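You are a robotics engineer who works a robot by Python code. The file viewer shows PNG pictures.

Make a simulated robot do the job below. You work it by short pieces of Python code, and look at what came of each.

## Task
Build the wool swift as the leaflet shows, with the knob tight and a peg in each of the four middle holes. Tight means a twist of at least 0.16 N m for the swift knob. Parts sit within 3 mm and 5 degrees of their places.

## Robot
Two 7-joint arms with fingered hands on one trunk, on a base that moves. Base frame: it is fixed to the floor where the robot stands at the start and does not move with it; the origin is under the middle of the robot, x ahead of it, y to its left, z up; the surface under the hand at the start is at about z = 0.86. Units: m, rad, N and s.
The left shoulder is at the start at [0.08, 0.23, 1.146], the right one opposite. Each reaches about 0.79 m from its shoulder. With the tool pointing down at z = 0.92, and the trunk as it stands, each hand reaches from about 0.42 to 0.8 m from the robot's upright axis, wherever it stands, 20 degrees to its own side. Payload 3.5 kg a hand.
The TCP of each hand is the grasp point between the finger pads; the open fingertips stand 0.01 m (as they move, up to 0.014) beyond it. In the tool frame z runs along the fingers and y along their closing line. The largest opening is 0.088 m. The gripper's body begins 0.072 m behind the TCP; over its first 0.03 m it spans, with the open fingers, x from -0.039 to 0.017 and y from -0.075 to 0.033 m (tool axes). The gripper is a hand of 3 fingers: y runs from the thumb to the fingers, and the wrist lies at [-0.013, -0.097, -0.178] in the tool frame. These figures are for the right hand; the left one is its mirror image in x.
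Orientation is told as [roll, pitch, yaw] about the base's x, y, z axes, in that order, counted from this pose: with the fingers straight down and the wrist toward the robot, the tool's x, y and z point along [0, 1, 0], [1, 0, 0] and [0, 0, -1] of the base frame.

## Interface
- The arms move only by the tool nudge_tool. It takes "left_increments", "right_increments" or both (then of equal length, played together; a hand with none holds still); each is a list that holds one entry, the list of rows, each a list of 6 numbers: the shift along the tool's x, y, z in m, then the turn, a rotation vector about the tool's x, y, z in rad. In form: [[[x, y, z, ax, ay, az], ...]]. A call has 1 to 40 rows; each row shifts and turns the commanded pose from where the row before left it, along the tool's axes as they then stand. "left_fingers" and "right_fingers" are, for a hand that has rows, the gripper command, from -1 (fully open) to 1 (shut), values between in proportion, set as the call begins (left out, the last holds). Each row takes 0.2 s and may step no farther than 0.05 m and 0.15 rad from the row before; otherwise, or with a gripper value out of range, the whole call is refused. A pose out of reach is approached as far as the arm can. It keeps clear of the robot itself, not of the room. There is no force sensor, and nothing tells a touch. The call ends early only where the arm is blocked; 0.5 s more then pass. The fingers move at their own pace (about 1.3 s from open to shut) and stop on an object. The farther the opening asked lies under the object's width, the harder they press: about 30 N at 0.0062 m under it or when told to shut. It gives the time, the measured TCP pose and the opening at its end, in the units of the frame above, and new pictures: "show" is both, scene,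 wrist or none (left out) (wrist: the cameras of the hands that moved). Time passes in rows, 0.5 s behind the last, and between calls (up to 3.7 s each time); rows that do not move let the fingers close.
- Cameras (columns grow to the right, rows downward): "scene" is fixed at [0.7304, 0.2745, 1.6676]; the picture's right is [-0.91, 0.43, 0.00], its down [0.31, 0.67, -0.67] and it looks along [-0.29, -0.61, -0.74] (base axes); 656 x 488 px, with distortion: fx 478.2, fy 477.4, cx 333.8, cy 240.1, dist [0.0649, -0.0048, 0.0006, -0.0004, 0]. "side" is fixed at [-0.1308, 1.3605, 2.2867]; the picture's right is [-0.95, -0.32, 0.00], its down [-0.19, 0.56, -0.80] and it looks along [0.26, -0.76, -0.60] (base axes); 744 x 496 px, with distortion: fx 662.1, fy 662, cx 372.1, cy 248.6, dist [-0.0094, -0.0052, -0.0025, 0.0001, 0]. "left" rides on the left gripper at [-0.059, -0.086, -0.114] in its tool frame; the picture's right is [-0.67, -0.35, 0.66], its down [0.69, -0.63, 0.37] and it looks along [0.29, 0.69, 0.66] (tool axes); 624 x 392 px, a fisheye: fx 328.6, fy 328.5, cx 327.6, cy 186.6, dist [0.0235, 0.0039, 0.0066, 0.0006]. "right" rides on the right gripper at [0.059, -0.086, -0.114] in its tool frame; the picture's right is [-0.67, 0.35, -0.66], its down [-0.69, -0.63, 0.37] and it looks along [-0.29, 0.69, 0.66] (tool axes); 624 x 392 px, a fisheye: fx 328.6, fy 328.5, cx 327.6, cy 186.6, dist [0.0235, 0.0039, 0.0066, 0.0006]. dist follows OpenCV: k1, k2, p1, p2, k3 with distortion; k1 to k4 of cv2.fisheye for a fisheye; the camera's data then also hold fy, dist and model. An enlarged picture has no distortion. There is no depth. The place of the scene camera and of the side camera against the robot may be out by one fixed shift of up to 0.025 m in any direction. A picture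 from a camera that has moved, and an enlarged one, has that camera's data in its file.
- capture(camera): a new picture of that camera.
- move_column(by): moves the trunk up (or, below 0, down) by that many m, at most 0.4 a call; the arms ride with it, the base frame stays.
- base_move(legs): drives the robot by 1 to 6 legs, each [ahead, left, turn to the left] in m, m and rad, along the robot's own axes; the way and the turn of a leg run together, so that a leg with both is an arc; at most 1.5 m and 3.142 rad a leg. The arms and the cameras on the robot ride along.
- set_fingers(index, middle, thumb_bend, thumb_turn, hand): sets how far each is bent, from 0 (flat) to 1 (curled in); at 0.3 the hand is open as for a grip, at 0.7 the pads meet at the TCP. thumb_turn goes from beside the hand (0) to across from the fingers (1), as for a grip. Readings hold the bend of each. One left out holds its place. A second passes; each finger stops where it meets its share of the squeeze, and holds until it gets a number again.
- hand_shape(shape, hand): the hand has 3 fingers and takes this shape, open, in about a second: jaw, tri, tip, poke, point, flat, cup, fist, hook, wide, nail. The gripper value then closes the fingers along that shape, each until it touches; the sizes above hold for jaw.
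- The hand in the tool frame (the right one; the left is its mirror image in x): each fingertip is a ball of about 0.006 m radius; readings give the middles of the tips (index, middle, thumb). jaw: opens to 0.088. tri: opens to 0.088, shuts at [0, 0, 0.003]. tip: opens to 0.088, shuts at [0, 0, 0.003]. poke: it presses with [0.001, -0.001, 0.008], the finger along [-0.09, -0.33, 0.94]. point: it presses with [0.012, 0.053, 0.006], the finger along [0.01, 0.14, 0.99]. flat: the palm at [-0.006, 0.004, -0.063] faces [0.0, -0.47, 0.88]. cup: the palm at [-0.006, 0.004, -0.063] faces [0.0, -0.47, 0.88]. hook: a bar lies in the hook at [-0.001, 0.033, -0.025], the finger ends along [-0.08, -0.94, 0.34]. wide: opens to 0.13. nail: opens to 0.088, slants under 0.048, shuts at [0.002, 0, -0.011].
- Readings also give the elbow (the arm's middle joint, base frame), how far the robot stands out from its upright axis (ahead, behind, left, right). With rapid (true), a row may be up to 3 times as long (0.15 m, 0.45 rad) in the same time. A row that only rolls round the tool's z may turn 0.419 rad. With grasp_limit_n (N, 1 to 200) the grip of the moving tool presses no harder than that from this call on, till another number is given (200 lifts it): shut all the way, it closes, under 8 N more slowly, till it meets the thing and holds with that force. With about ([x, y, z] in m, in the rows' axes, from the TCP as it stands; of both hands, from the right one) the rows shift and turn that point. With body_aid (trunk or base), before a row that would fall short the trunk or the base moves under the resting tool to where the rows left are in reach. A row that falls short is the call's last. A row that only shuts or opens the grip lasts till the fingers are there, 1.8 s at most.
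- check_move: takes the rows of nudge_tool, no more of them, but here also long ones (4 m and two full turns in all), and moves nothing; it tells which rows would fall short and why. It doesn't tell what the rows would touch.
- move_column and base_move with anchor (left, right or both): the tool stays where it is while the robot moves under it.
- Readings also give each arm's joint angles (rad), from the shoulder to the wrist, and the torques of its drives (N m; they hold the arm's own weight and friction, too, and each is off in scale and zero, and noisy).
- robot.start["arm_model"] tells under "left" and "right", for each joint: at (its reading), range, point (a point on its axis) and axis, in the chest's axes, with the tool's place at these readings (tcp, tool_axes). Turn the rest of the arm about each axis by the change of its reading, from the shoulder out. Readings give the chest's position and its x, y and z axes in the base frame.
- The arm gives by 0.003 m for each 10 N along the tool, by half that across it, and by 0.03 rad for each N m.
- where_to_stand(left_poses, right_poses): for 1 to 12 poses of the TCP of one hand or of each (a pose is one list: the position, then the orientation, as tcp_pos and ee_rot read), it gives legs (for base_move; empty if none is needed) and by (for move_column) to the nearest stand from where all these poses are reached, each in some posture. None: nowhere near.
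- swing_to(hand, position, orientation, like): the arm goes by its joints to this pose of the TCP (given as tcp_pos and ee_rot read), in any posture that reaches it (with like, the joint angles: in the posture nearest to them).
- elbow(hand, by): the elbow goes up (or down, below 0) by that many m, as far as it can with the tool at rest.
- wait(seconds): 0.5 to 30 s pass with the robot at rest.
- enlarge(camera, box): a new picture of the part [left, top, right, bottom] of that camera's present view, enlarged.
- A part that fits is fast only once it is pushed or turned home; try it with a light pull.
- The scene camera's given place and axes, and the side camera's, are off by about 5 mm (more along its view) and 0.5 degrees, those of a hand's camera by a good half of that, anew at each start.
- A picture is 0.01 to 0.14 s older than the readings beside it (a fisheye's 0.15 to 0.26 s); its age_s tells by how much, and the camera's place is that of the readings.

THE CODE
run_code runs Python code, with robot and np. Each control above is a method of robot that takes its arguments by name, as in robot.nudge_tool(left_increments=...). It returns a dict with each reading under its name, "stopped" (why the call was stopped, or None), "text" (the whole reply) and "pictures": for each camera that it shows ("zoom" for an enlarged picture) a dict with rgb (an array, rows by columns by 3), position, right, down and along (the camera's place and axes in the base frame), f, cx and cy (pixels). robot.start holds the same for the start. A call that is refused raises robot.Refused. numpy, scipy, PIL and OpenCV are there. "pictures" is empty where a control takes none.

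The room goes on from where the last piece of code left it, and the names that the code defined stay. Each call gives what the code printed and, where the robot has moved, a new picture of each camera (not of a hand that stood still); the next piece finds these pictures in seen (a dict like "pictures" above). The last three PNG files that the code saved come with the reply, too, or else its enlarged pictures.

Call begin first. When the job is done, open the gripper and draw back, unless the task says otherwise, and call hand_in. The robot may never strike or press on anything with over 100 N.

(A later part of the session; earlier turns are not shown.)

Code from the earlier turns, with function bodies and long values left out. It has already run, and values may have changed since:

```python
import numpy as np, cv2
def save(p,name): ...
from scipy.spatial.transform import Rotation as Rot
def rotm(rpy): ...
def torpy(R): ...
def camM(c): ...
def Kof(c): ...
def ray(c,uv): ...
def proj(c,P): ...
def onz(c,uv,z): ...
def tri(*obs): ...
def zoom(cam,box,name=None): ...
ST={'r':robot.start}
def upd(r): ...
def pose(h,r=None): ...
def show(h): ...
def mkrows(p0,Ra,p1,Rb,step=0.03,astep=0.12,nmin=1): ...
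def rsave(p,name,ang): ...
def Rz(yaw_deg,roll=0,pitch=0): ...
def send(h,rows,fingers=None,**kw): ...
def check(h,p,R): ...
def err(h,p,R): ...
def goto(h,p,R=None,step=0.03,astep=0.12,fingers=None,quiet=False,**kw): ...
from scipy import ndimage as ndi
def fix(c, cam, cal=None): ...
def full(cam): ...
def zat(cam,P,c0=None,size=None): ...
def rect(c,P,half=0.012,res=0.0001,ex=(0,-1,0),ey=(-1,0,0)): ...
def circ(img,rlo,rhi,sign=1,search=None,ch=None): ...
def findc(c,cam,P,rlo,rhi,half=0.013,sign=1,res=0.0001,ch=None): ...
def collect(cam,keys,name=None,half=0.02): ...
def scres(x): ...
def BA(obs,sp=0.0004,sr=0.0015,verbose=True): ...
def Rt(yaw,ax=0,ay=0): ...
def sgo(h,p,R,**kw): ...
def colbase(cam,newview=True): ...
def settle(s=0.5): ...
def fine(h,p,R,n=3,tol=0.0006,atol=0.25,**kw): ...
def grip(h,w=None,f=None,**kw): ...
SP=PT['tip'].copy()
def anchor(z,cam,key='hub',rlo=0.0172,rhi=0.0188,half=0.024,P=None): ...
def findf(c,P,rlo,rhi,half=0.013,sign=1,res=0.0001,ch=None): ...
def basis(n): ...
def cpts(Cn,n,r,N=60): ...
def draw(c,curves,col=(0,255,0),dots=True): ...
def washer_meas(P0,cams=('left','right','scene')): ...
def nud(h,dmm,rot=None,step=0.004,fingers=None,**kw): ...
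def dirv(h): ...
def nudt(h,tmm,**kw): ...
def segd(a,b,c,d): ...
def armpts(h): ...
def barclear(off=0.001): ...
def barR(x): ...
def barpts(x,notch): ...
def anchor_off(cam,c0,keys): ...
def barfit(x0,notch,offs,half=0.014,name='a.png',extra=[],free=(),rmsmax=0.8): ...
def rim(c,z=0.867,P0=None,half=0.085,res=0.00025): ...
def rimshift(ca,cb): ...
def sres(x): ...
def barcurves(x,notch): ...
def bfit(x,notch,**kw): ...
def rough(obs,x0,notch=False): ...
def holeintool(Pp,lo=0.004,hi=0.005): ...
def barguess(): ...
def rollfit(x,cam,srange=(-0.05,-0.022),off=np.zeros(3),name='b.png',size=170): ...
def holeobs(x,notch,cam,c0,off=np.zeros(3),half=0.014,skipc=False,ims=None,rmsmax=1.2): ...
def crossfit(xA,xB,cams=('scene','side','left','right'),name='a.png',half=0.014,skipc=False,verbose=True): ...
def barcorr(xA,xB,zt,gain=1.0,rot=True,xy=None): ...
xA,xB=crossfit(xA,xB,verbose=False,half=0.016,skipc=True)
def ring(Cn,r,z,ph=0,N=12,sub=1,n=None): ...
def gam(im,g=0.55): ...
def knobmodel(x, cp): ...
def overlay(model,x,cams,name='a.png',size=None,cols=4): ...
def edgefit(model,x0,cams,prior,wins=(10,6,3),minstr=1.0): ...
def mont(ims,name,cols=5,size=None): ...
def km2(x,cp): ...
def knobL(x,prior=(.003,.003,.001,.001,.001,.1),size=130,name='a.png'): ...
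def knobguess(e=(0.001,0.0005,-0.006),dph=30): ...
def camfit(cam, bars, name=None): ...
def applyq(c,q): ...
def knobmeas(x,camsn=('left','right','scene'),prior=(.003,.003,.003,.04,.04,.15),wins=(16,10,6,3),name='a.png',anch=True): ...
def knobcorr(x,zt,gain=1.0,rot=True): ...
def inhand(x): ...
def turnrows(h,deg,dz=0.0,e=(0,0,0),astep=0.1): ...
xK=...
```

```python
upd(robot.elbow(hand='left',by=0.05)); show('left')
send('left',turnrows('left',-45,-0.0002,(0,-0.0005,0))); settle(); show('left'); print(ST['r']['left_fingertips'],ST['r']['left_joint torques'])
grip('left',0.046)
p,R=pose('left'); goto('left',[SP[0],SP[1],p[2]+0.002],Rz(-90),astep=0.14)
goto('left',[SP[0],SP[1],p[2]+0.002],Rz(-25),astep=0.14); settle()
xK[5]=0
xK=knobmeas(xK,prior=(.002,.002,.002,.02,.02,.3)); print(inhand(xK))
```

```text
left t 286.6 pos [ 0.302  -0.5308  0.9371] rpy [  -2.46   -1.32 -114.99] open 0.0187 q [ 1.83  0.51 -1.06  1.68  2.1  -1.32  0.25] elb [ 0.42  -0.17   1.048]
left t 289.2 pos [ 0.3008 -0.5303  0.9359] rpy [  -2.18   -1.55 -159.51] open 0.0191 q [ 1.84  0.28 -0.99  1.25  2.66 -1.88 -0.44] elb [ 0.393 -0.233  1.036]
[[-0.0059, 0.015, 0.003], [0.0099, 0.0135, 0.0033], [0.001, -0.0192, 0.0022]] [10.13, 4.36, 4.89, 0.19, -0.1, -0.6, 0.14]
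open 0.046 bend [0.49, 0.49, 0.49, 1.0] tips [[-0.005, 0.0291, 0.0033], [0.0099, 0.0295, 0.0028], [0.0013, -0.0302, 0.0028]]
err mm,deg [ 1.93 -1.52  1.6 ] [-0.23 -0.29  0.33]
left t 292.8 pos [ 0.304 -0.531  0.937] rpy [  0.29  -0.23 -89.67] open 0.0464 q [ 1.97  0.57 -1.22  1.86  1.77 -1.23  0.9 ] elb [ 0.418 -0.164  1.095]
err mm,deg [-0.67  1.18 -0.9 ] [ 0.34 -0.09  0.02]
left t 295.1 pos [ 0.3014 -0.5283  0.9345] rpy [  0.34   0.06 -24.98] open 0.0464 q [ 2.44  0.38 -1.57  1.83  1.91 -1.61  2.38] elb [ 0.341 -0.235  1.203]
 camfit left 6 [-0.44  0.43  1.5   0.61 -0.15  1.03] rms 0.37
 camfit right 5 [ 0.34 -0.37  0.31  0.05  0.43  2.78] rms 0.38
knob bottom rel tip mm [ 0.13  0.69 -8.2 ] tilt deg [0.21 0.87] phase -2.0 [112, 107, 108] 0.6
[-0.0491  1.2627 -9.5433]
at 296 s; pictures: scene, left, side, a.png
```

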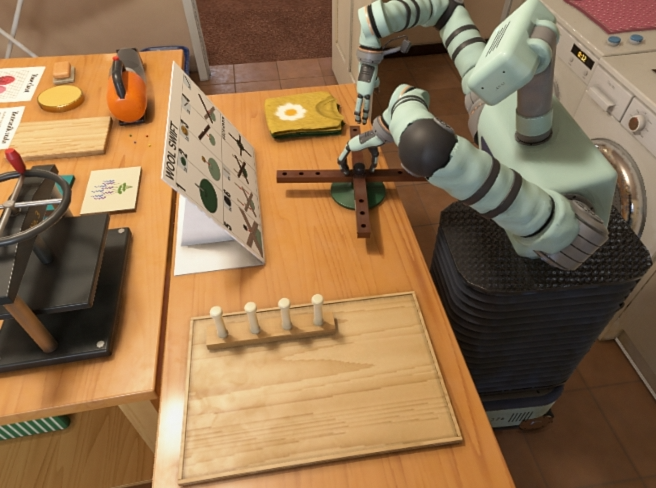

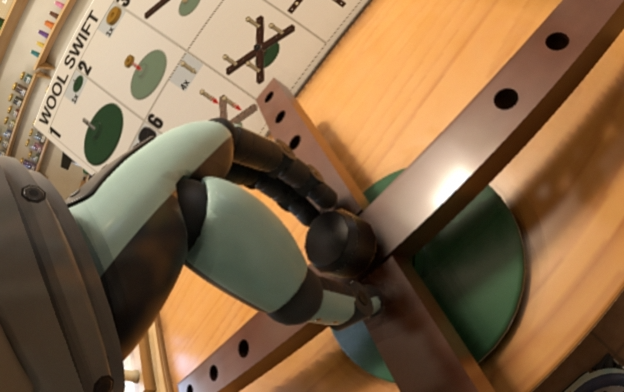

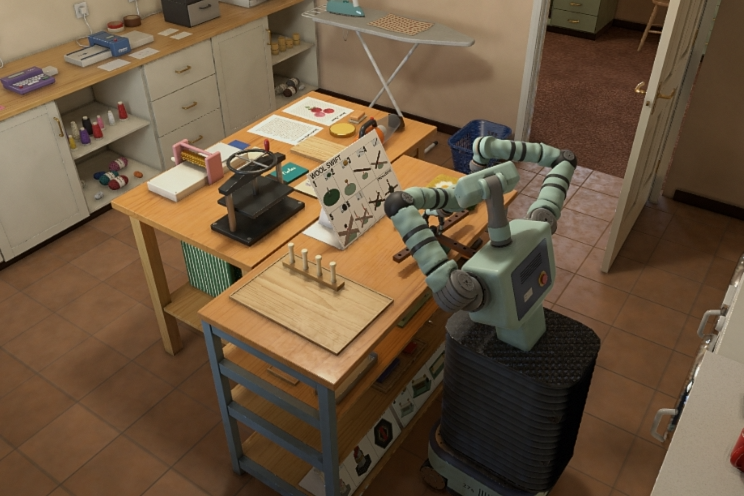

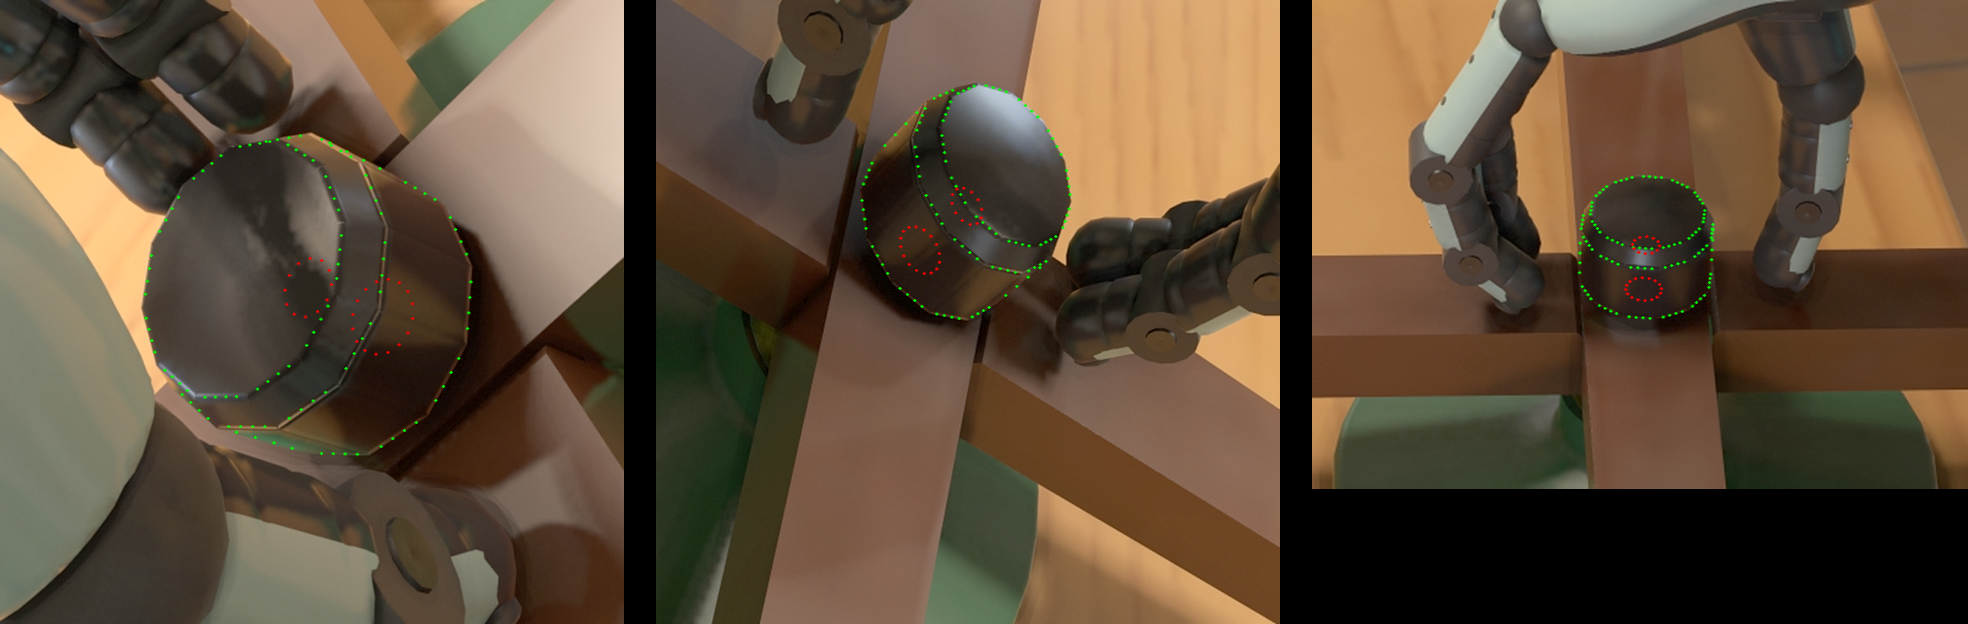

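```python
def crosshead(name=None):
    global xA,xB
    xA,xB=crossfit(xA,xB,cams=('scene','side','right'),verbose=False,half=0.018,skipc=True,name=name)
def toknob(yaw,dz=0.0055):
    R=Rz(yaw); g=np.r_[xK[:2]-[0.0001,0.0007],xK[2]-dz]-R[:,0]*0.0005
    goto('left',g,R,astep=0.14,quiet=True)
    for i in range(3):
        e,a=err('left',g,R)
        if np.linalg.norm(e)<1.0: break
        p,_=pose('left'); goto('left',p-e/1000*0.7,R,quiet=True)
    print(' at knob err',err('left',g,R)[0].round(1))
def stroke(y0=-25,deg=135,force=15):
    global xK
    toknob(y0)
    grip('left',f=1,grasp_limit_n=force); settle()
    rows=[[0,0,0.0005,0,0,0]]+turnrows('left',-deg,-0.00125*deg/360,(0.0003,-0.0003,0))
    send('left',rows); show('left'); print('  end',ST['r']['left_fingertips'],ST['r']['left_joint torques'])
    grip('left',0.046)
    p,R=pose('left'); goto('left',[SP[0],SP[1],xK[2]-0.004],Rz(y0-deg/2),astep=0.14,quiet=True)
    goto('left',[SP[0],SP[1],xK[2]-0.005],Rz(y0),astep=0.14,quiet=True); settle()
    crosshead()
    xK[5]=(xK[5]-np.radians(deg)+np.pi/12)%(np.pi/6)-np.pi/12; xK[2]-=0.0004
    xK=knobmeas(xK,prior=(.002,.002,.002,.02,.02,.3))
for i in range(3): stroke()
```

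```text
at knob err [-0.5  0.7  0.4]
open 0.0222 bend [0.62, 0.62, 0.58, 1.0] tips [[-0.0067, 0.0148, 0.0023], [0.0086, 0.0149, 0.0034], [-0.0002, -0.0184, 0.0021]]
left t 304.3 pos [ 0.3007 -0.53    0.938 ] rpy [   0.06   -0.8  -160.26] open 0.0199 q [ 1.86  0.3  -1.    1.28  2.63 -1.85 -0.47] elb [ 0.397 -0.229  1.043]
  end [[-0.0041, 0.0159, 0.0035], [0.0089, 0.0139, 0.0029], [-0.0006, -0.018, 0.0017]] [12.35, 3.84, 8.21, -0.1, -0.02, 0.93, -0.08]
open 0.0453 bend [0.49, 0.49, 0.5, 1.0] tips [[-0.0052, 0.0295, 0.004], [0.0096, 0.0289, 0.003], [0.0004, -0.0294, 0.002]]
A [  0.29   0.77 -12.51] [-23.73   0.09  -0.  ]  B top [  0.44   0.48 -12.67] [66.31 -0.03 -0.  ] mouth [  0.44   0.48 -21.67] angle 90.05
 camfit left 8 [ 0.49 -0.21  0.79  1.67  0.02  0.12] rms 0.36
 camfit right 5 [ 0.68 -0.26  0.27 -0.25  1.35  2.49] rms 0.41
knob bottom rel tip mm [ 0.17  0.41 -8.85] tilt deg [-0.07  0.81] phase 17.4 [108, 108, 110] 0.63
 at knob err [-0.4 -0.3  1.3]
open 0.0225 bend [0.61, 0.62, 0.59, 1.0] tips [[-0.0049, 0.0163, 0.0025], [0.0081, 0.0156, 0.0028], [-0.0007, -0.0193, 0.0021]]
left t 320.0 pos [ 0.3016 -0.5289  0.9375] rpy [  -0.4    -0.17 -159.86] open 0.0192 q [ 1.87  0.3  -1.02  1.28  2.64 -1.83 -0.48] elb [ 0.399 -0.232  1.046]
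  end [[-0.0044, 0.0163, 0.0043], [0.0102, 0.0141, 0.0034], [-0.0004, -0.0174, 0.0023]] [12.06, 5.59, 7.74, -0.82, -0.51, 0.52, -0.19]
open 0.0454 bend [0.49, 0.49, 0.5, 1.0] tips [[-0.0057, 0.0293, 0.0035], [0.01, 0.0277, 0.0033], [0.0, -0.0297, 0.002]]
A [  0.32   0.69 -12.56] [-23.75   0.11  -0.  ]  B top [  0.47   0.47 -12.68] [66.31 -0.03 -0.  ] mouth [  0.47   0.47 -21.68] angle 90.06
 camfit left 8 [ 0.57 -0.29  0.11  2.14  1.15 -0.52] rms 0.47
 camfit right 5 [ 0.58 -0.36  0.23 -0.36  1.58  2.14] rms 0.39
knob bottom rel tip mm [ 0.17  0.37 -9.33] tilt deg [0.37 0.7 ] phase 5.9 [99, 103, 108] 0.58
 at knob err [-0.2 -0.   0.8]
open 0.0225 bend [0.62, 0.63, 0.59, 1.0] tips [[-0.0055, 0.0149, 0.003], [0.0092, 0.0152, 0.0029], [-0.0002, -0.019, 0.0013]]
left t 334.5 pos [ 0.3005 -0.5298  0.9372] rpy [  -0.06   -0.74 -159.68] open 0.02 q [ 1.87  0.3  -1.02  1.28  2.64 -1.82 -0.49] elb [ 0.396 -0.226  1.046]
  end [[-0.0059, 0.0169, 0.0031], [0.0093, 0.0145, 0.003], [0.0002, -0.0177, 0.001]] [11.31, 5.15, 6.73, -0.86, -0.81, 0.24, -0.26]
open 0.045 bend [0.48, 0.49, 0.5, 1.0] tips [[-0.0043, 0.0283, 0.004], [0.0094, 0.0289, 0.0042], [-0.0006, -0.0297, 0.0028]]
A [  0.36   0.57 -12.6 ] [-23.74   0.1   -0.  ]  B top [  0.53   0.46 -12.69] [66.31 -0.05 -0.  ] mouth [  0.54   0.47 -21.69] angle 90.05
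 camfit left 8 [ 0.21 -0.92 -0.31  2.78  1.   -0.74] rms 0.61
 camfit right 5 [ 0.57 -0.34  0.19 -0.44  1.52  1.87] rms 0.36
knob bottom rel tip mm [ 0.31  0.23 -9.84] tilt deg [-0.11  0.74] phase -11.3 [109, 108, 108] 0.63
at 341 s; pictures: scene, left, side, a.png
```

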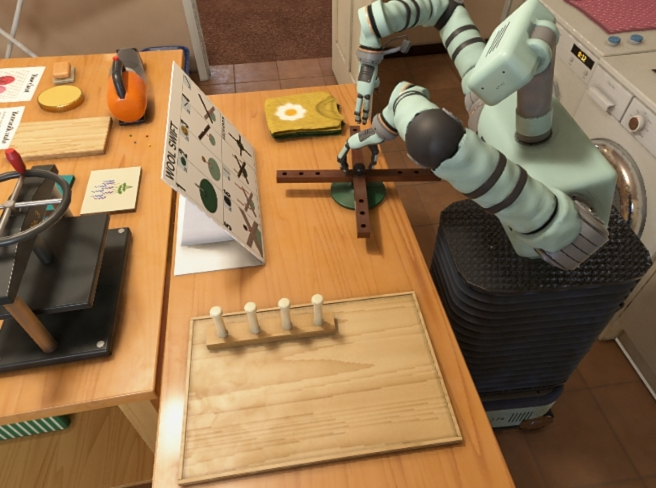

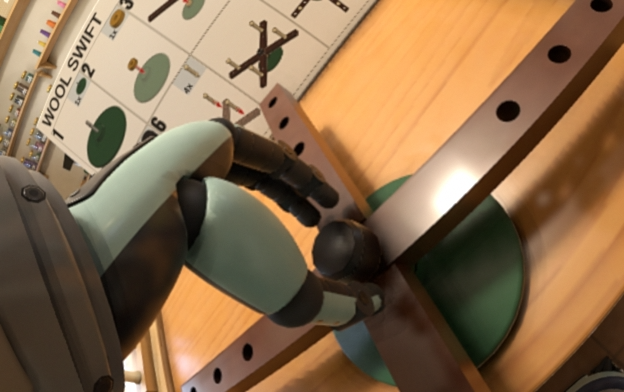

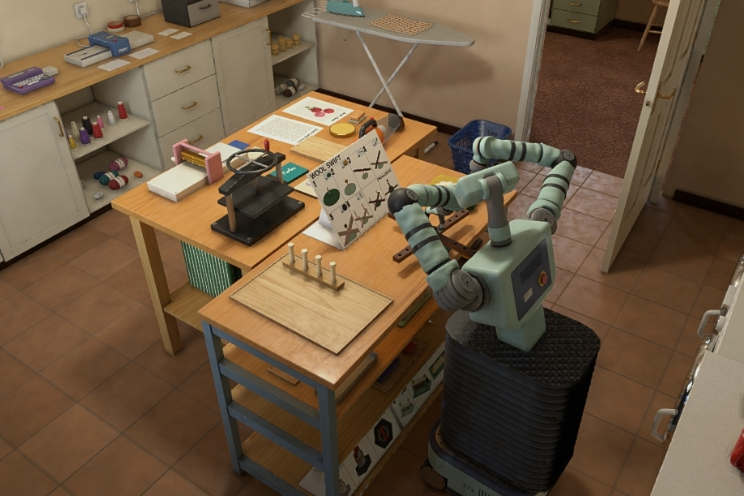

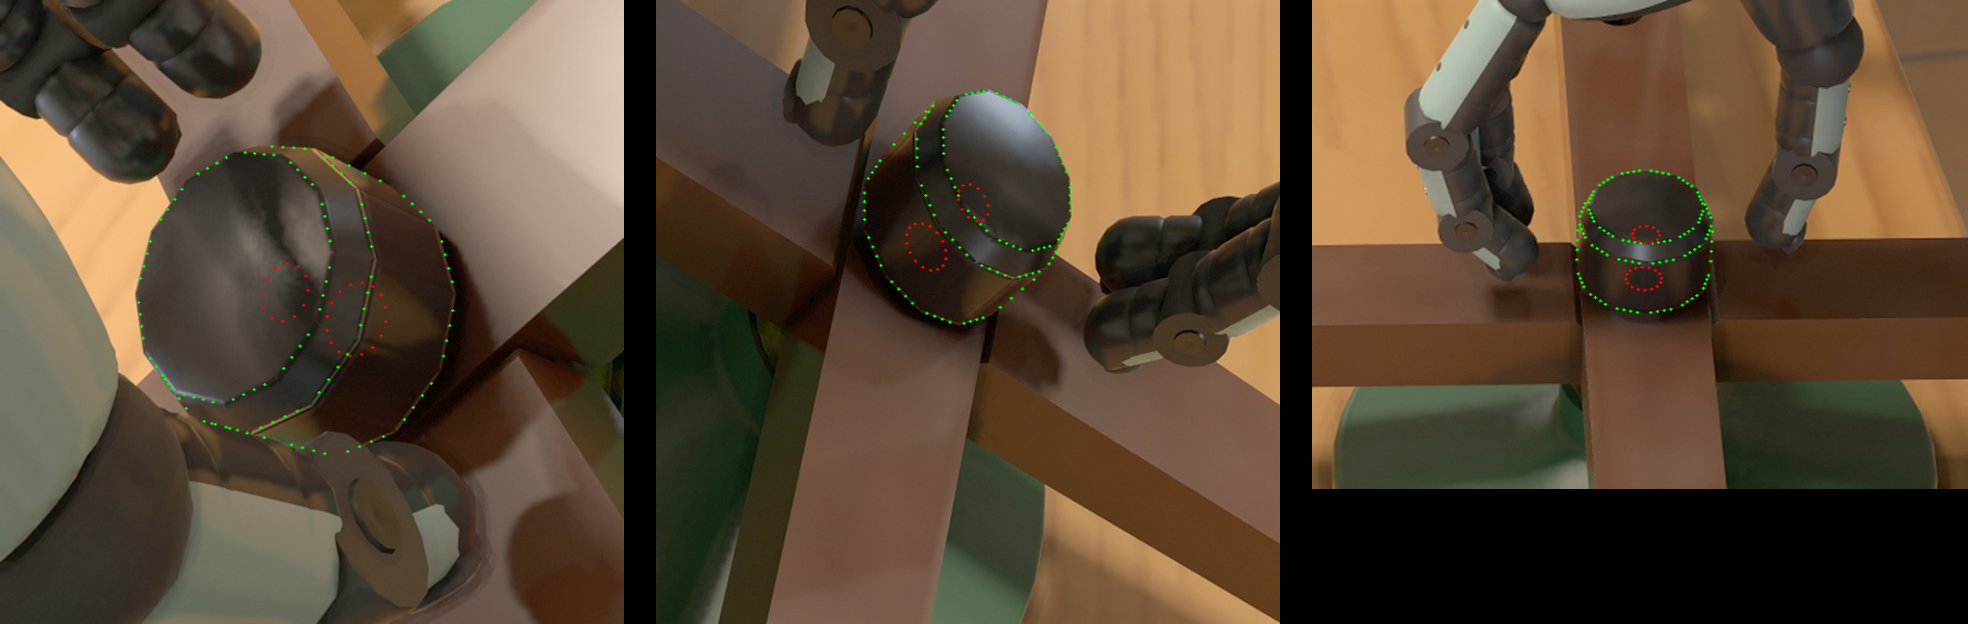

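```python
for i in range(2): stroke()
```

```text
at knob err [-0.1 -0.4 -1.2]
open 0.0214 bend [0.62, 0.63, 0.56, 1.0] tips [[-0.005, 0.0135, 0.0036], [0.0088, 0.0143, 0.0026], [0.0007, -0.0214, 0.0015]]
left t 350.2 pos [ 0.302  -0.5319  0.936 ] rpy [   0.34   -0.17 -160.14] open 0.018 q [ 1.88  0.31 -1.04  1.28  2.64 -1.81 -0.51] elb [ 0.4   -0.228  1.049]
  end [[-0.0051, 0.0151, 0.0034], [0.0088, 0.0128, 0.0026], [0.0001, -0.019, 0.0025]] [12.92, 6.98, 9.54, -1.52, -0.74, 0.78, -0.33]
open 0.0455 bend [0.48, 0.49, 0.51, 1.0] tips [[-0.0044, 0.0304, 0.0036], [0.0095, 0.0289, 0.004], [0.0002, -0.0297, 0.003]]
A [  1.37   0.64 -12.61] [-24.22   0.12  -0.  ]  B top [  1.51   0.48 -12.74] [65.85 -0.05 -0.  ] mouth [  1.51   0.49 -21.74] angle 90.07
 camfit left 8 [-0.54 -0.37  0.31  3.09  0.43 -0.23] rms 0.59
 camfit right 5 [ 0.48 -0.17  0.21 -0.53  1.45  1.4 ] rms 0.32
knob bottom rel tip mm [  1.46   0.28 -10.27] tilt deg [0.41 0.9 ] phase 6.4 [103, 104, 108] 0.62
 at knob err [0.6 0.4 0.3]
open 0.0209 bend [0.61, 0.62, 0.58, 1.0] tips [[-0.0051, 0.0158, 0.0033], [0.0085, 0.0135, 0.0026], [0.0, -0.0191, 0.0017]]
left t 365.7 pos [ 0.3038 -0.5297  0.9364] rpy [  -0.17   -0.29 -160.08] open 0.0197 q [ 1.88  0.31 -1.05  1.28  2.66 -1.8  -0.52] elb [ 0.396 -0.227  1.051]
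  end [[-0.0064, 0.0161, 0.0034], [0.0091, 0.0128, 0.004], [0.0005, -0.0182, 0.0025]] [12.22, 6.51, 7.88, -0.91, -0.49, 0.2, -0.13]
open 0.0453 bend [0.49, 0.49, 0.5, 1.0] tips [[-0.0047, 0.0288, 0.004], [0.0087, 0.029, 0.0028], [-0.0004, -0.0302, 0.0023]]
A [  1.43   0.65 -12.57] [-24.17   0.09  -0.  ]  B top [  1.56   0.54 -12.71] [65.84 -0.06 -0.  ] mouth [  1.56   0.55 -21.71] angle 90.02
 camfit left 9 [ 0.2  -0.63 -0.75  1.12 -0.2   0.32] rms 0.44
 camfit right 5 [ 0.4  -0.26  0.2  -0.48  0.99  1.62] rms 0.28
knob bottom rel tip mm [  1.5    0.3  -10.77] tilt deg [0.05 0.83] phase -12.1 [108, 108, 109] 0.65
at 372 s; pictures: scene, side, a.png
```

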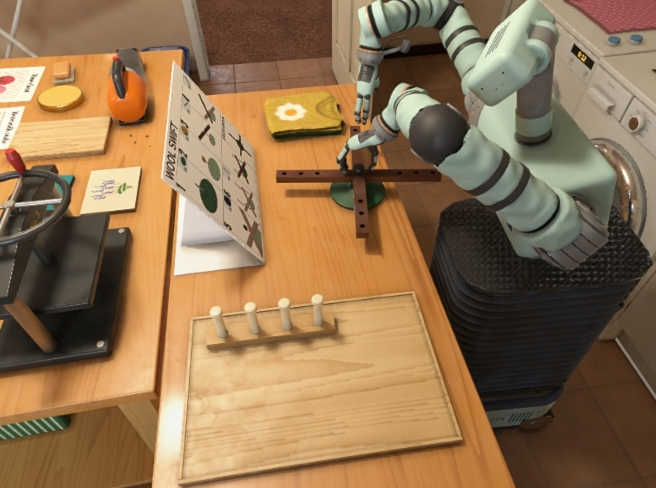

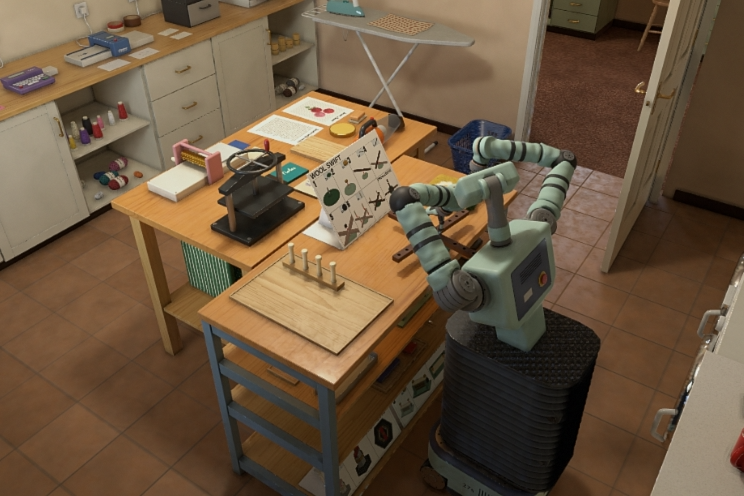

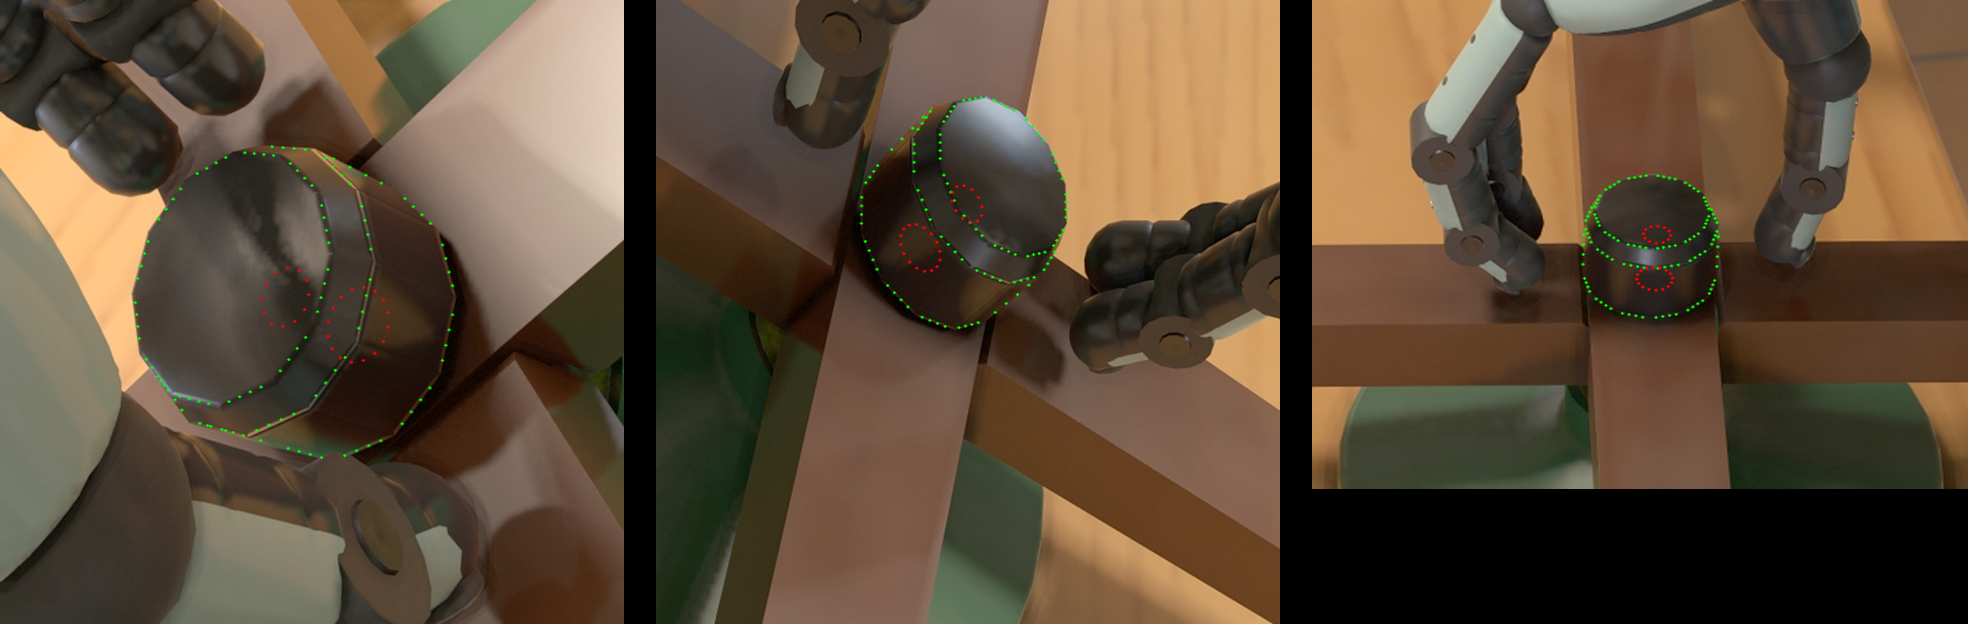

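```python
def crossangle(cam='scene'):
    c=fix(full(cam),cam); ctr=(xA[:3]+xB[:3])/2; th=np.arange(0,360,0.5); rr=np.arange(0.085,0.195,0.004)
    Pp=ctr+np.stack([np.outer(np.cos(np.radians(th)),rr),np.outer(np.sin(np.radians(th)),rr),np.zeros((len(th),len(rr)))-0.006],-1).reshape(-1,3)
    uv=proj(c,Pp); im=np.asarray(c['rgb']).astype(float); v=np.stack([ndi.map_coordinates(im[...,k],[uv[:,1],uv[:,0]],order=1) for k in range(3)],-1)
    m=((v[:,0]>50)&(v[:,0]<135)&(v[:,1]/(v[:,0]+1)<0.6)&(v[:,2]/(v[:,0]+1)>0.15)).reshape(len(th),-1).mean(1)
    f=ndi.gaussian_filter1d(m.reshape(4,-1).sum(0),7,mode='wrap'); return th[f.argmax()],f.max()
def crosshead(name=None,cams=('scene','side','right')):
    global xA,xB
    a,s=crossangle(); cur=np.degrees(xA[3]); dlt=(a-cur+45)%90-45
    if abs(dlt)>2.0: print(' cross turned about',round(dlt,1)); xA[3]+=np.radians(dlt); xB[3]+=np.radians(dlt)
    xA,xB=crossfit(xA,xB,cams=cams,verbose=False,half=0.02,skipc=True,name=name)
print(crossangle())
def stroke(y0=-25,deg=135,force=15,cams=('left','right','scene'),extra=0.0012):
    global xK
    toknob(y0)
    grip('left',f=1,grasp_limit_n=force); settle()
    rows=[[0,0,0.0005,0,0,0]]+turnrows('left',-deg,-(0.00125*deg/360+extra*deg/135),(0.0003,-0.0003,0))
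    send('left',rows); show('left'); print('  end',ST['r']['left_fingertips'],ST['r']['left_joint torques'])
    grip('left',0.046)
    p,R=pose('left'); goto('left',[xK[0],xK[1]-0.0005,xK[2]-0.003],Rz(y0-deg/2),astep=0.14,quiet=True)
    goto('left',[xK[0],xK[1]-0.0005,xK[2]-0.004],Rz(y0),astep=0.14,quiet=True); settle()
    crosshead(cams=('scene','side','right','left'))
    xK[5]=(xK[5]-np.radians(deg)+np.pi/12)%(np.pi/6)-np.pi/12; xK[2]-=0.0003
    xK=knobmeas(xK,cams,prior=(.002,.002,.002,.02,.02,.3))
stroke()
```

```text
(np.float64(71.0), np.float64(1.7633702553112502))
 at knob err [ 0.2 -0.6  0.3]
open 0.0211 bend [0.61, 0.62, 0.58, 1.0] tips [[-0.0046, 0.0149, 0.0042], [0.0089, 0.0151, 0.0037], [-0.0001, -0.0199, 0.0022]]
left t 379.8 pos [ 0.3022 -0.5315  0.9345] rpy [   0.11   -0.29 -159.86] open 0.0176 q [ 1.89  0.32 -1.07  1.28  2.66 -1.78 -0.52] elb [ 0.398 -0.226  1.053]
  end [[-0.0055, 0.015, 0.0034], [0.0087, 0.014, 0.0028], [-0.001, -0.0182, 0.0019]] [10.92, 4.81, 6.2, -1.09, -1.03, 0.54, -0.32]
open 0.0471 bend [0.48, 0.48, 0.49, 1.0] tips [[-0.0051, 0.0306, 0.0035], [0.0083, 0.0285, 0.0043], [-0.0005, -0.0295, 0.0041]]
 cross turned about 4.7
A [  1.48   0.7  -12.52] [-24.1    0.08  -0.  ]  B top [  1.59   0.46 -12.75] [65.88 -0.04 -0.  ] mouth [  1.59   0.47 -21.75] angle 89.99
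 camfit left 9 [ 1.07 -0.2   0.11 -0.15  0.66  1.59] rms 0.29
 camfit right 5 [ 0.46 -0.33  0.17 -0.18  0.71  2.42] rms 0.36
knob bottom rel tip mm [  1.45   0.32 -11.15] tilt deg [0.16 0.99] phase 6.0 [104, 104, 107] 0.58
at 386 s; pictures: scene, side, a.png
```

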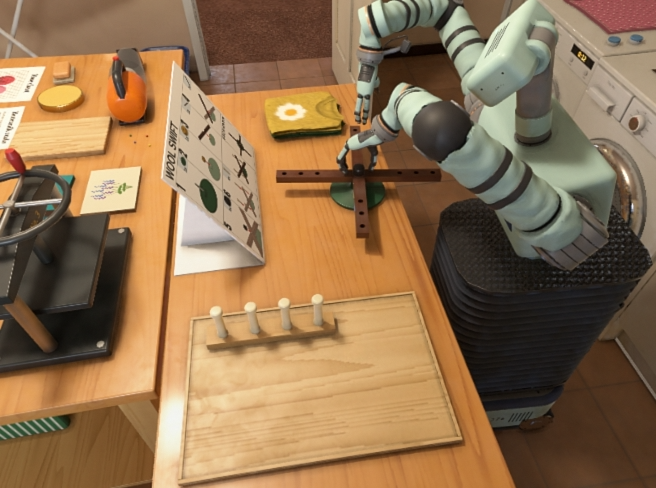

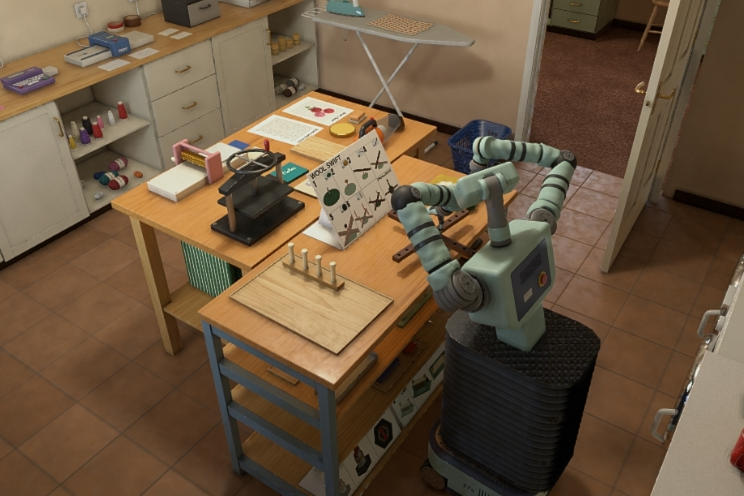

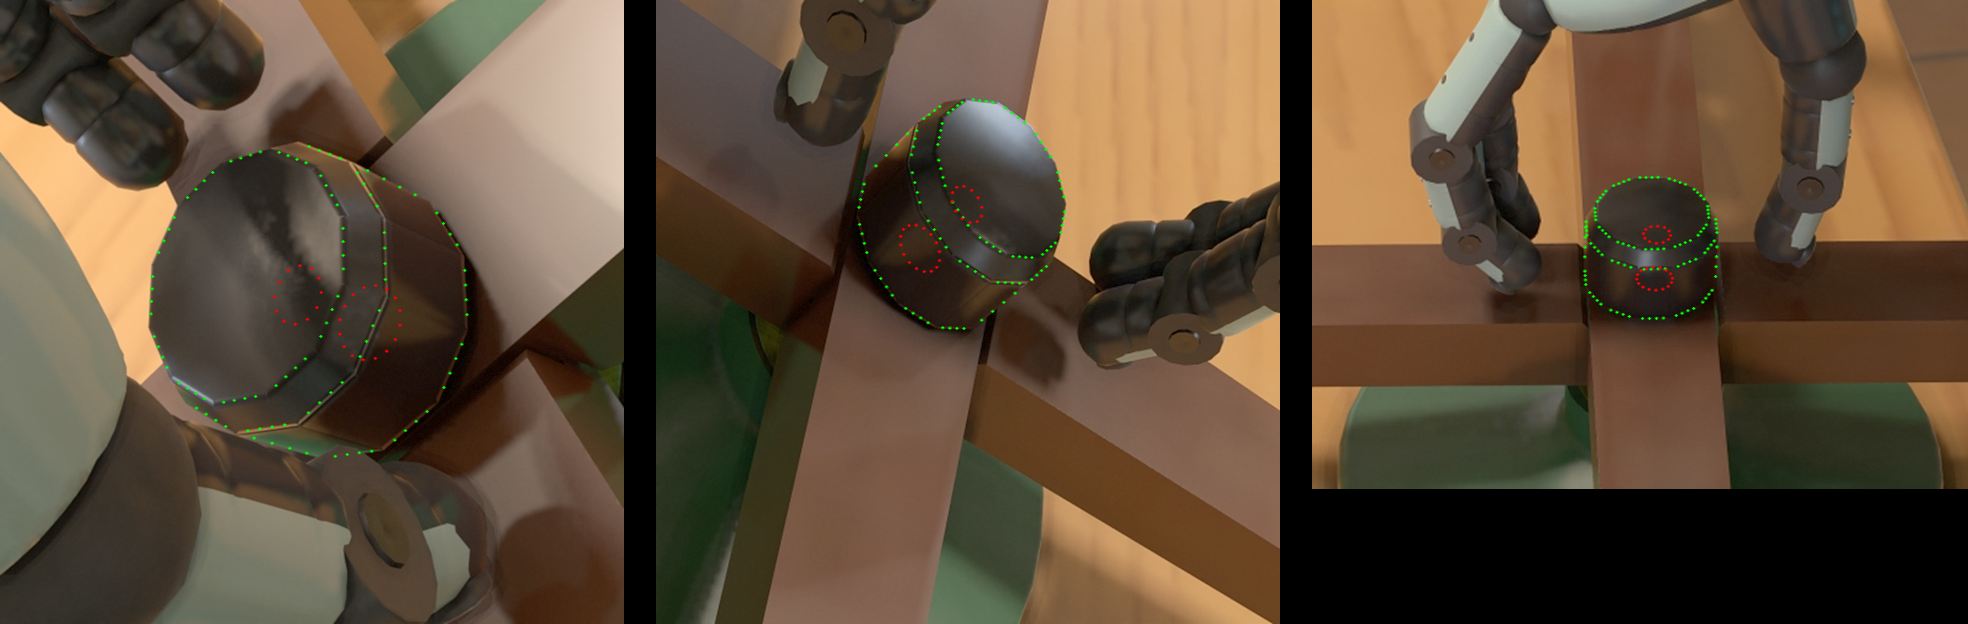

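```python
def crossangle(cam='scene'):
    c=fix(full(cam),cam); ctr=(xA[:3]+xB[:3])/2; th=np.arange(0,360,0.5); rr=np.arange(0.085,0.195,0.004)
    Pp=ctr+np.stack([np.outer(np.cos(np.radians(th)),rr),np.outer(np.sin(np.radians(th)),rr),np.zeros((len(th),len(rr)))-0.008],-1).reshape(-1,3)
    uv=proj(c,Pp); im=np.asarray(c['rgb']).astype(float); v=np.stack([ndi.map_coordinates(im[...,k],[uv[:,1],uv[:,0]],order=1) for k in range(3)],-1)
    m=((v[:,0]>45)&(v[:,0]<170)&(v[:,1]/(v[:,0]+1)<0.66)&(v[:,2]/(v[:,1]+1)>0.55)).reshape(len(th),-1).mean(1)
    f=ndi.gaussian_filter1d(m.reshape(4,-1).sum(0),7,mode='wrap'); return th[f.argmax()],f.max()
print(crossangle(),crossangle('side'))
stroke()
```

```text
(np.float64(66.0), np.float64(2.112164565534711)) (np.float64(67.5), np.float64(0.7180757093582019))
 at knob err [ 2.8 -0.4 -0.4]
open 0.0203 bend [0.62, 0.63, 0.58, 1.0] tips [[-0.0057, 0.0153, 0.0027], [0.0101, 0.0136, 0.0049], [0.0009, -0.0204, 0.0034]]
left t 395.6 pos [ 0.3033 -0.53    0.9341] rpy [  -0.4     0.11 -159.68] open 0.0192 q [ 1.9   0.32 -1.08  1.28  2.66 -1.78 -0.52] elb [ 0.397 -0.228  1.054]
  end [[-0.0047, 0.017, 0.003], [0.0101, 0.013, 0.0043], [-0.0018, -0.0177, 0.0024]] [10.1, 6.55, 4.63, -0.62, -0.88, -1.06, -0.12]
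open 0.0474 bend [0.49, 0.47, 0.5, 1.0] tips [[-0.0054, 0.0288, 0.003], [0.0087, 0.0326, 0.003], [0.0001, -0.0299, 0.0021]]
A [  1.52   0.79 -12.47] [-24.15   0.05  -0.  ]  B top [  1.64   0.57 -12.65] [65.81 -0.05 -0.  ] mouth [  1.65   0.57 -21.65] angle 89.96
 camfit left 8 [-0.05 -1.04  0.73  0.78 -1.38 -1.03] rms 0.32
 camfit right 5 [ 0.34 -0.3   0.23 -0.12  0.28  2.58] rms 0.35
knob bottom rel tip mm [  1.62   0.46 -11.54] tilt deg [0.14 0.78] phase -1.2 [111, 107, 106] 0.62
at 402 s; pictures: scene, side, a.png
```

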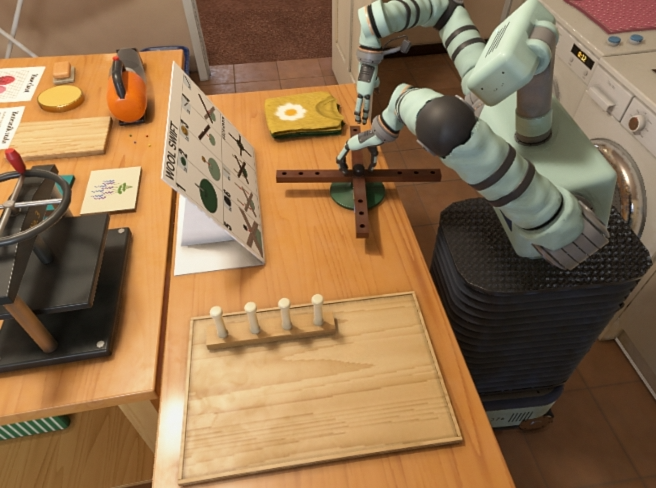

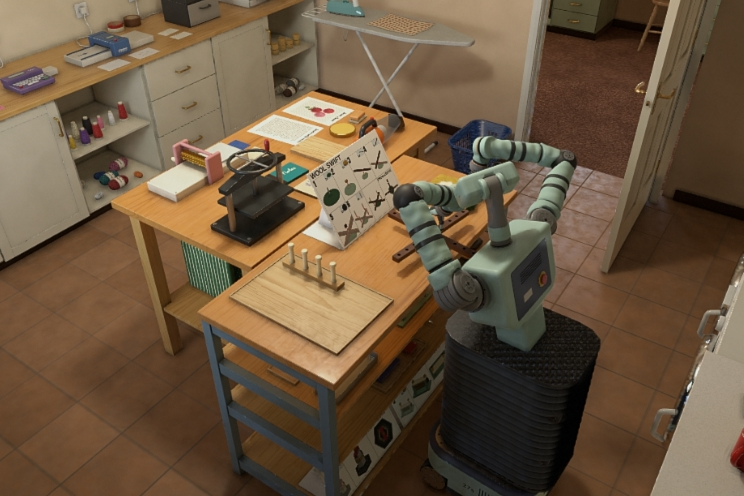

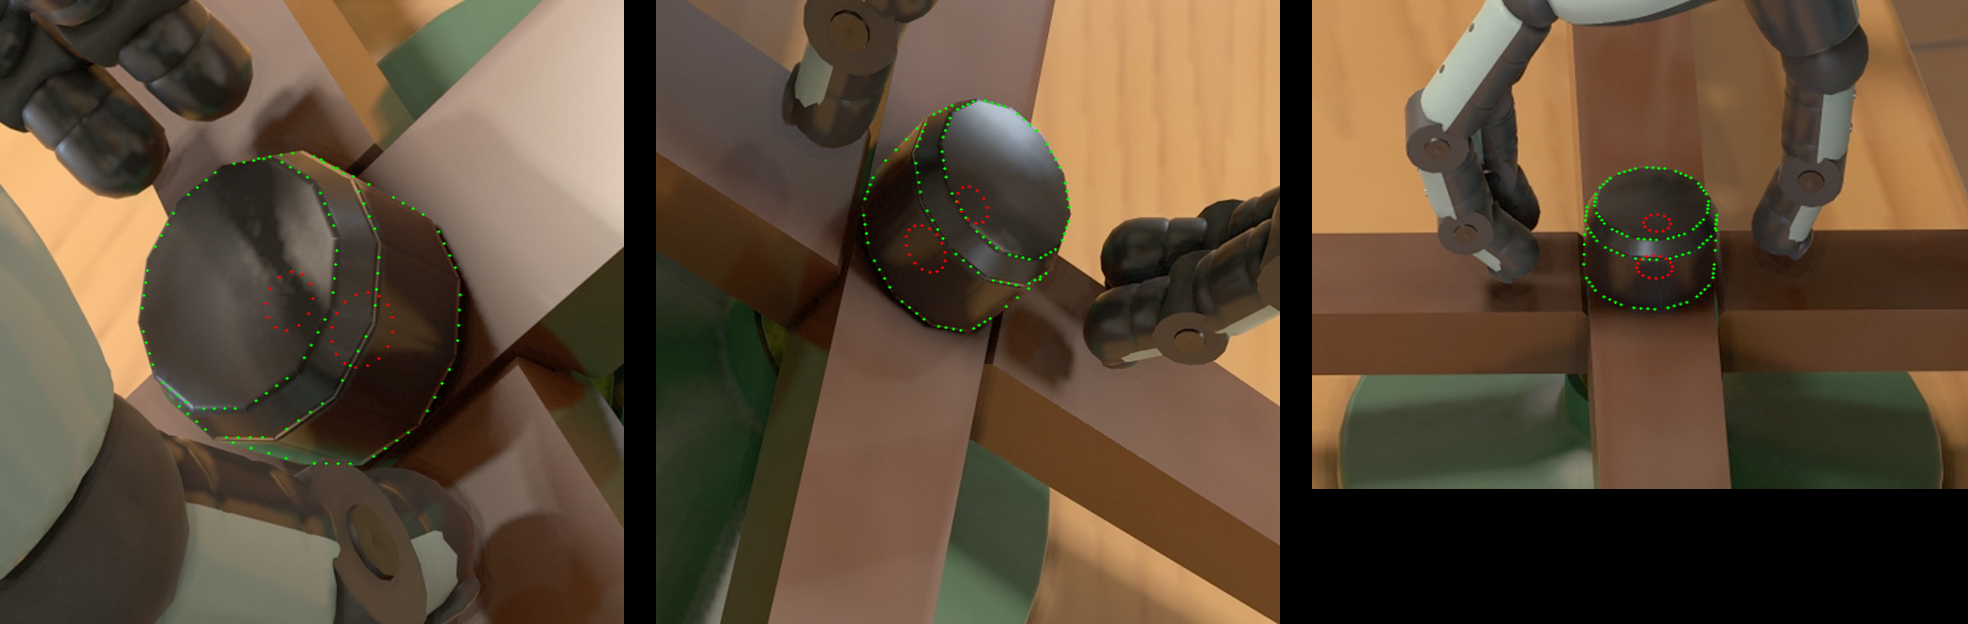

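```python
def quickcross(cam='right'):
    out=[]
    c0=full(cam)
    for x,notch in ((xA,True),(xB,False)):
        Pp=barpts(x,notch)
        for i in (1,2,4,5):
            z=zat(cam,Pp[i],c0)
            if z is None: continue
            f=findf(fix(z,cam),Pp[i],0.0053,0.0064,half=0.02,res=0.00016)
            if f['score']>0.25 and f['rms']<1.0:
                a=Pp[i]-x[:3]; b=f['Q']-x[:3]; out.append(np.degrees(np.arctan2(np.cross(a,b)[2],a@b)))
    return np.median(out) if out else np.nan
def knobphase(ph):
    c=fix(zat('left',xK[:3]-[0,0,0.008],size=130),'left'); x=xK.copy(); x[5]=ph
    y,n,md=edgefit(knobmodel,x,[c],np.array([.002,.002,.001,.01,.01,.2]),wins=(16,10,6,3)); return y[5],md
def mstroke(y0=-25,deg=132,stepd=12,force=15,stoplag=25,cam='right',regrip=True):
    global xA,xB
    if regrip:
        toknob(y0); grip('left',f=1,grasp_limit_n=force); settle()
        send('left',[[0,0,0.0005,0,0,0]])
    ph,md=knobphase(xK[5]); ph0=ph; yaw0=np.degrees(ST['r']['left_ee_rot'][2]); rate=stepd; c0=quickcross(cam); print('start phase',np.degrees(ph).round(1),'cross',c0); ct=0
    for i in range(int(deg/stepd)):
        send('left',turnrows('left',-stepd,-0.00012*stepd/12,(0.0003,-0.0003,0),astep=0.06)); settle()
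        p2,md=knobphase(ph-np.radians(0.5*rate+0.25*stepd)); rate=np.clip(np.degrees(ph-p2),0,stepd); ph=p2
        yaw=np.degrees(ST['r']['left_ee_rot'][2]); qc=quickcross(cam)-c0
        if np.isfinite(qc) and abs(qc)>1: xA[3]+=np.radians(qc); xB[3]+=np.radians(qc); ct+=qc; qc=0
        lag=np.degrees(ph-ph0)-(yaw-yaw0); t=np.array(ST['r']['left_fingertips'])*1000
        print(f'hand {yaw-yaw0:.1f} knob {np.degrees(ph-ph0):.1f} lag {lag:.1f} cross {ct+qc:.1f} md {md} tipsx',t[:,0].round(1),'y',t[:,1].round(1),'tq',ST['r']['left_joint torques'][4:])
        if lag>stoplag or abs(ct)>4: break
    xK[5]=(ph+np.pi/12)%(np.pi/6)-np.pi/12
mstroke()
```

```text
at knob err [-0.8  0.2  0.4]
open 0.024 bend [0.6, 0.59, 0.58, 1.0] tips [[-0.0049, 0.0171, 0.0034], [0.0092, 0.0178, 0.0031], [0.0006, -0.0205, 0.0029]]
start phase -0.1 cross -0.2484969270046528
hand -11.2 knob -0.9 lag 10.3 cross -0.1 md 0.23 tipsx [-4.7  9.9 -3. ] y [ 15.1  16.7 -18.1] tq [-1.04, -0.6, -0.07]
hand -23.3 knob -4.5 lag 18.7 cross -0.1 md 0.36 tipsx [-4.7  8.9 -3. ] y [ 15.1  16.2 -18.1] tq [-0.94, -1.14, -0.34]
hand -35.1 knob -11.3 lag 23.8 cross -0.1 md 0.31 tipsx [-4.7  8.9 -3. ] y [ 15.1  16.2 -17.5] tq [-1.42, -1.4, -0.49]
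hand -47.0 knob -17.9 lag 29.1 cross -0.1 md 0.3 tipsx [-4.7  8.9 -3.7] y [ 15.1  16.2 -16.9] tq [-0.96, -0.91, -0.52]
at 412 s; pictures: scene, left, side, 2246_zoom.png, 2247_zoom.png, 2248_zoom.png
```

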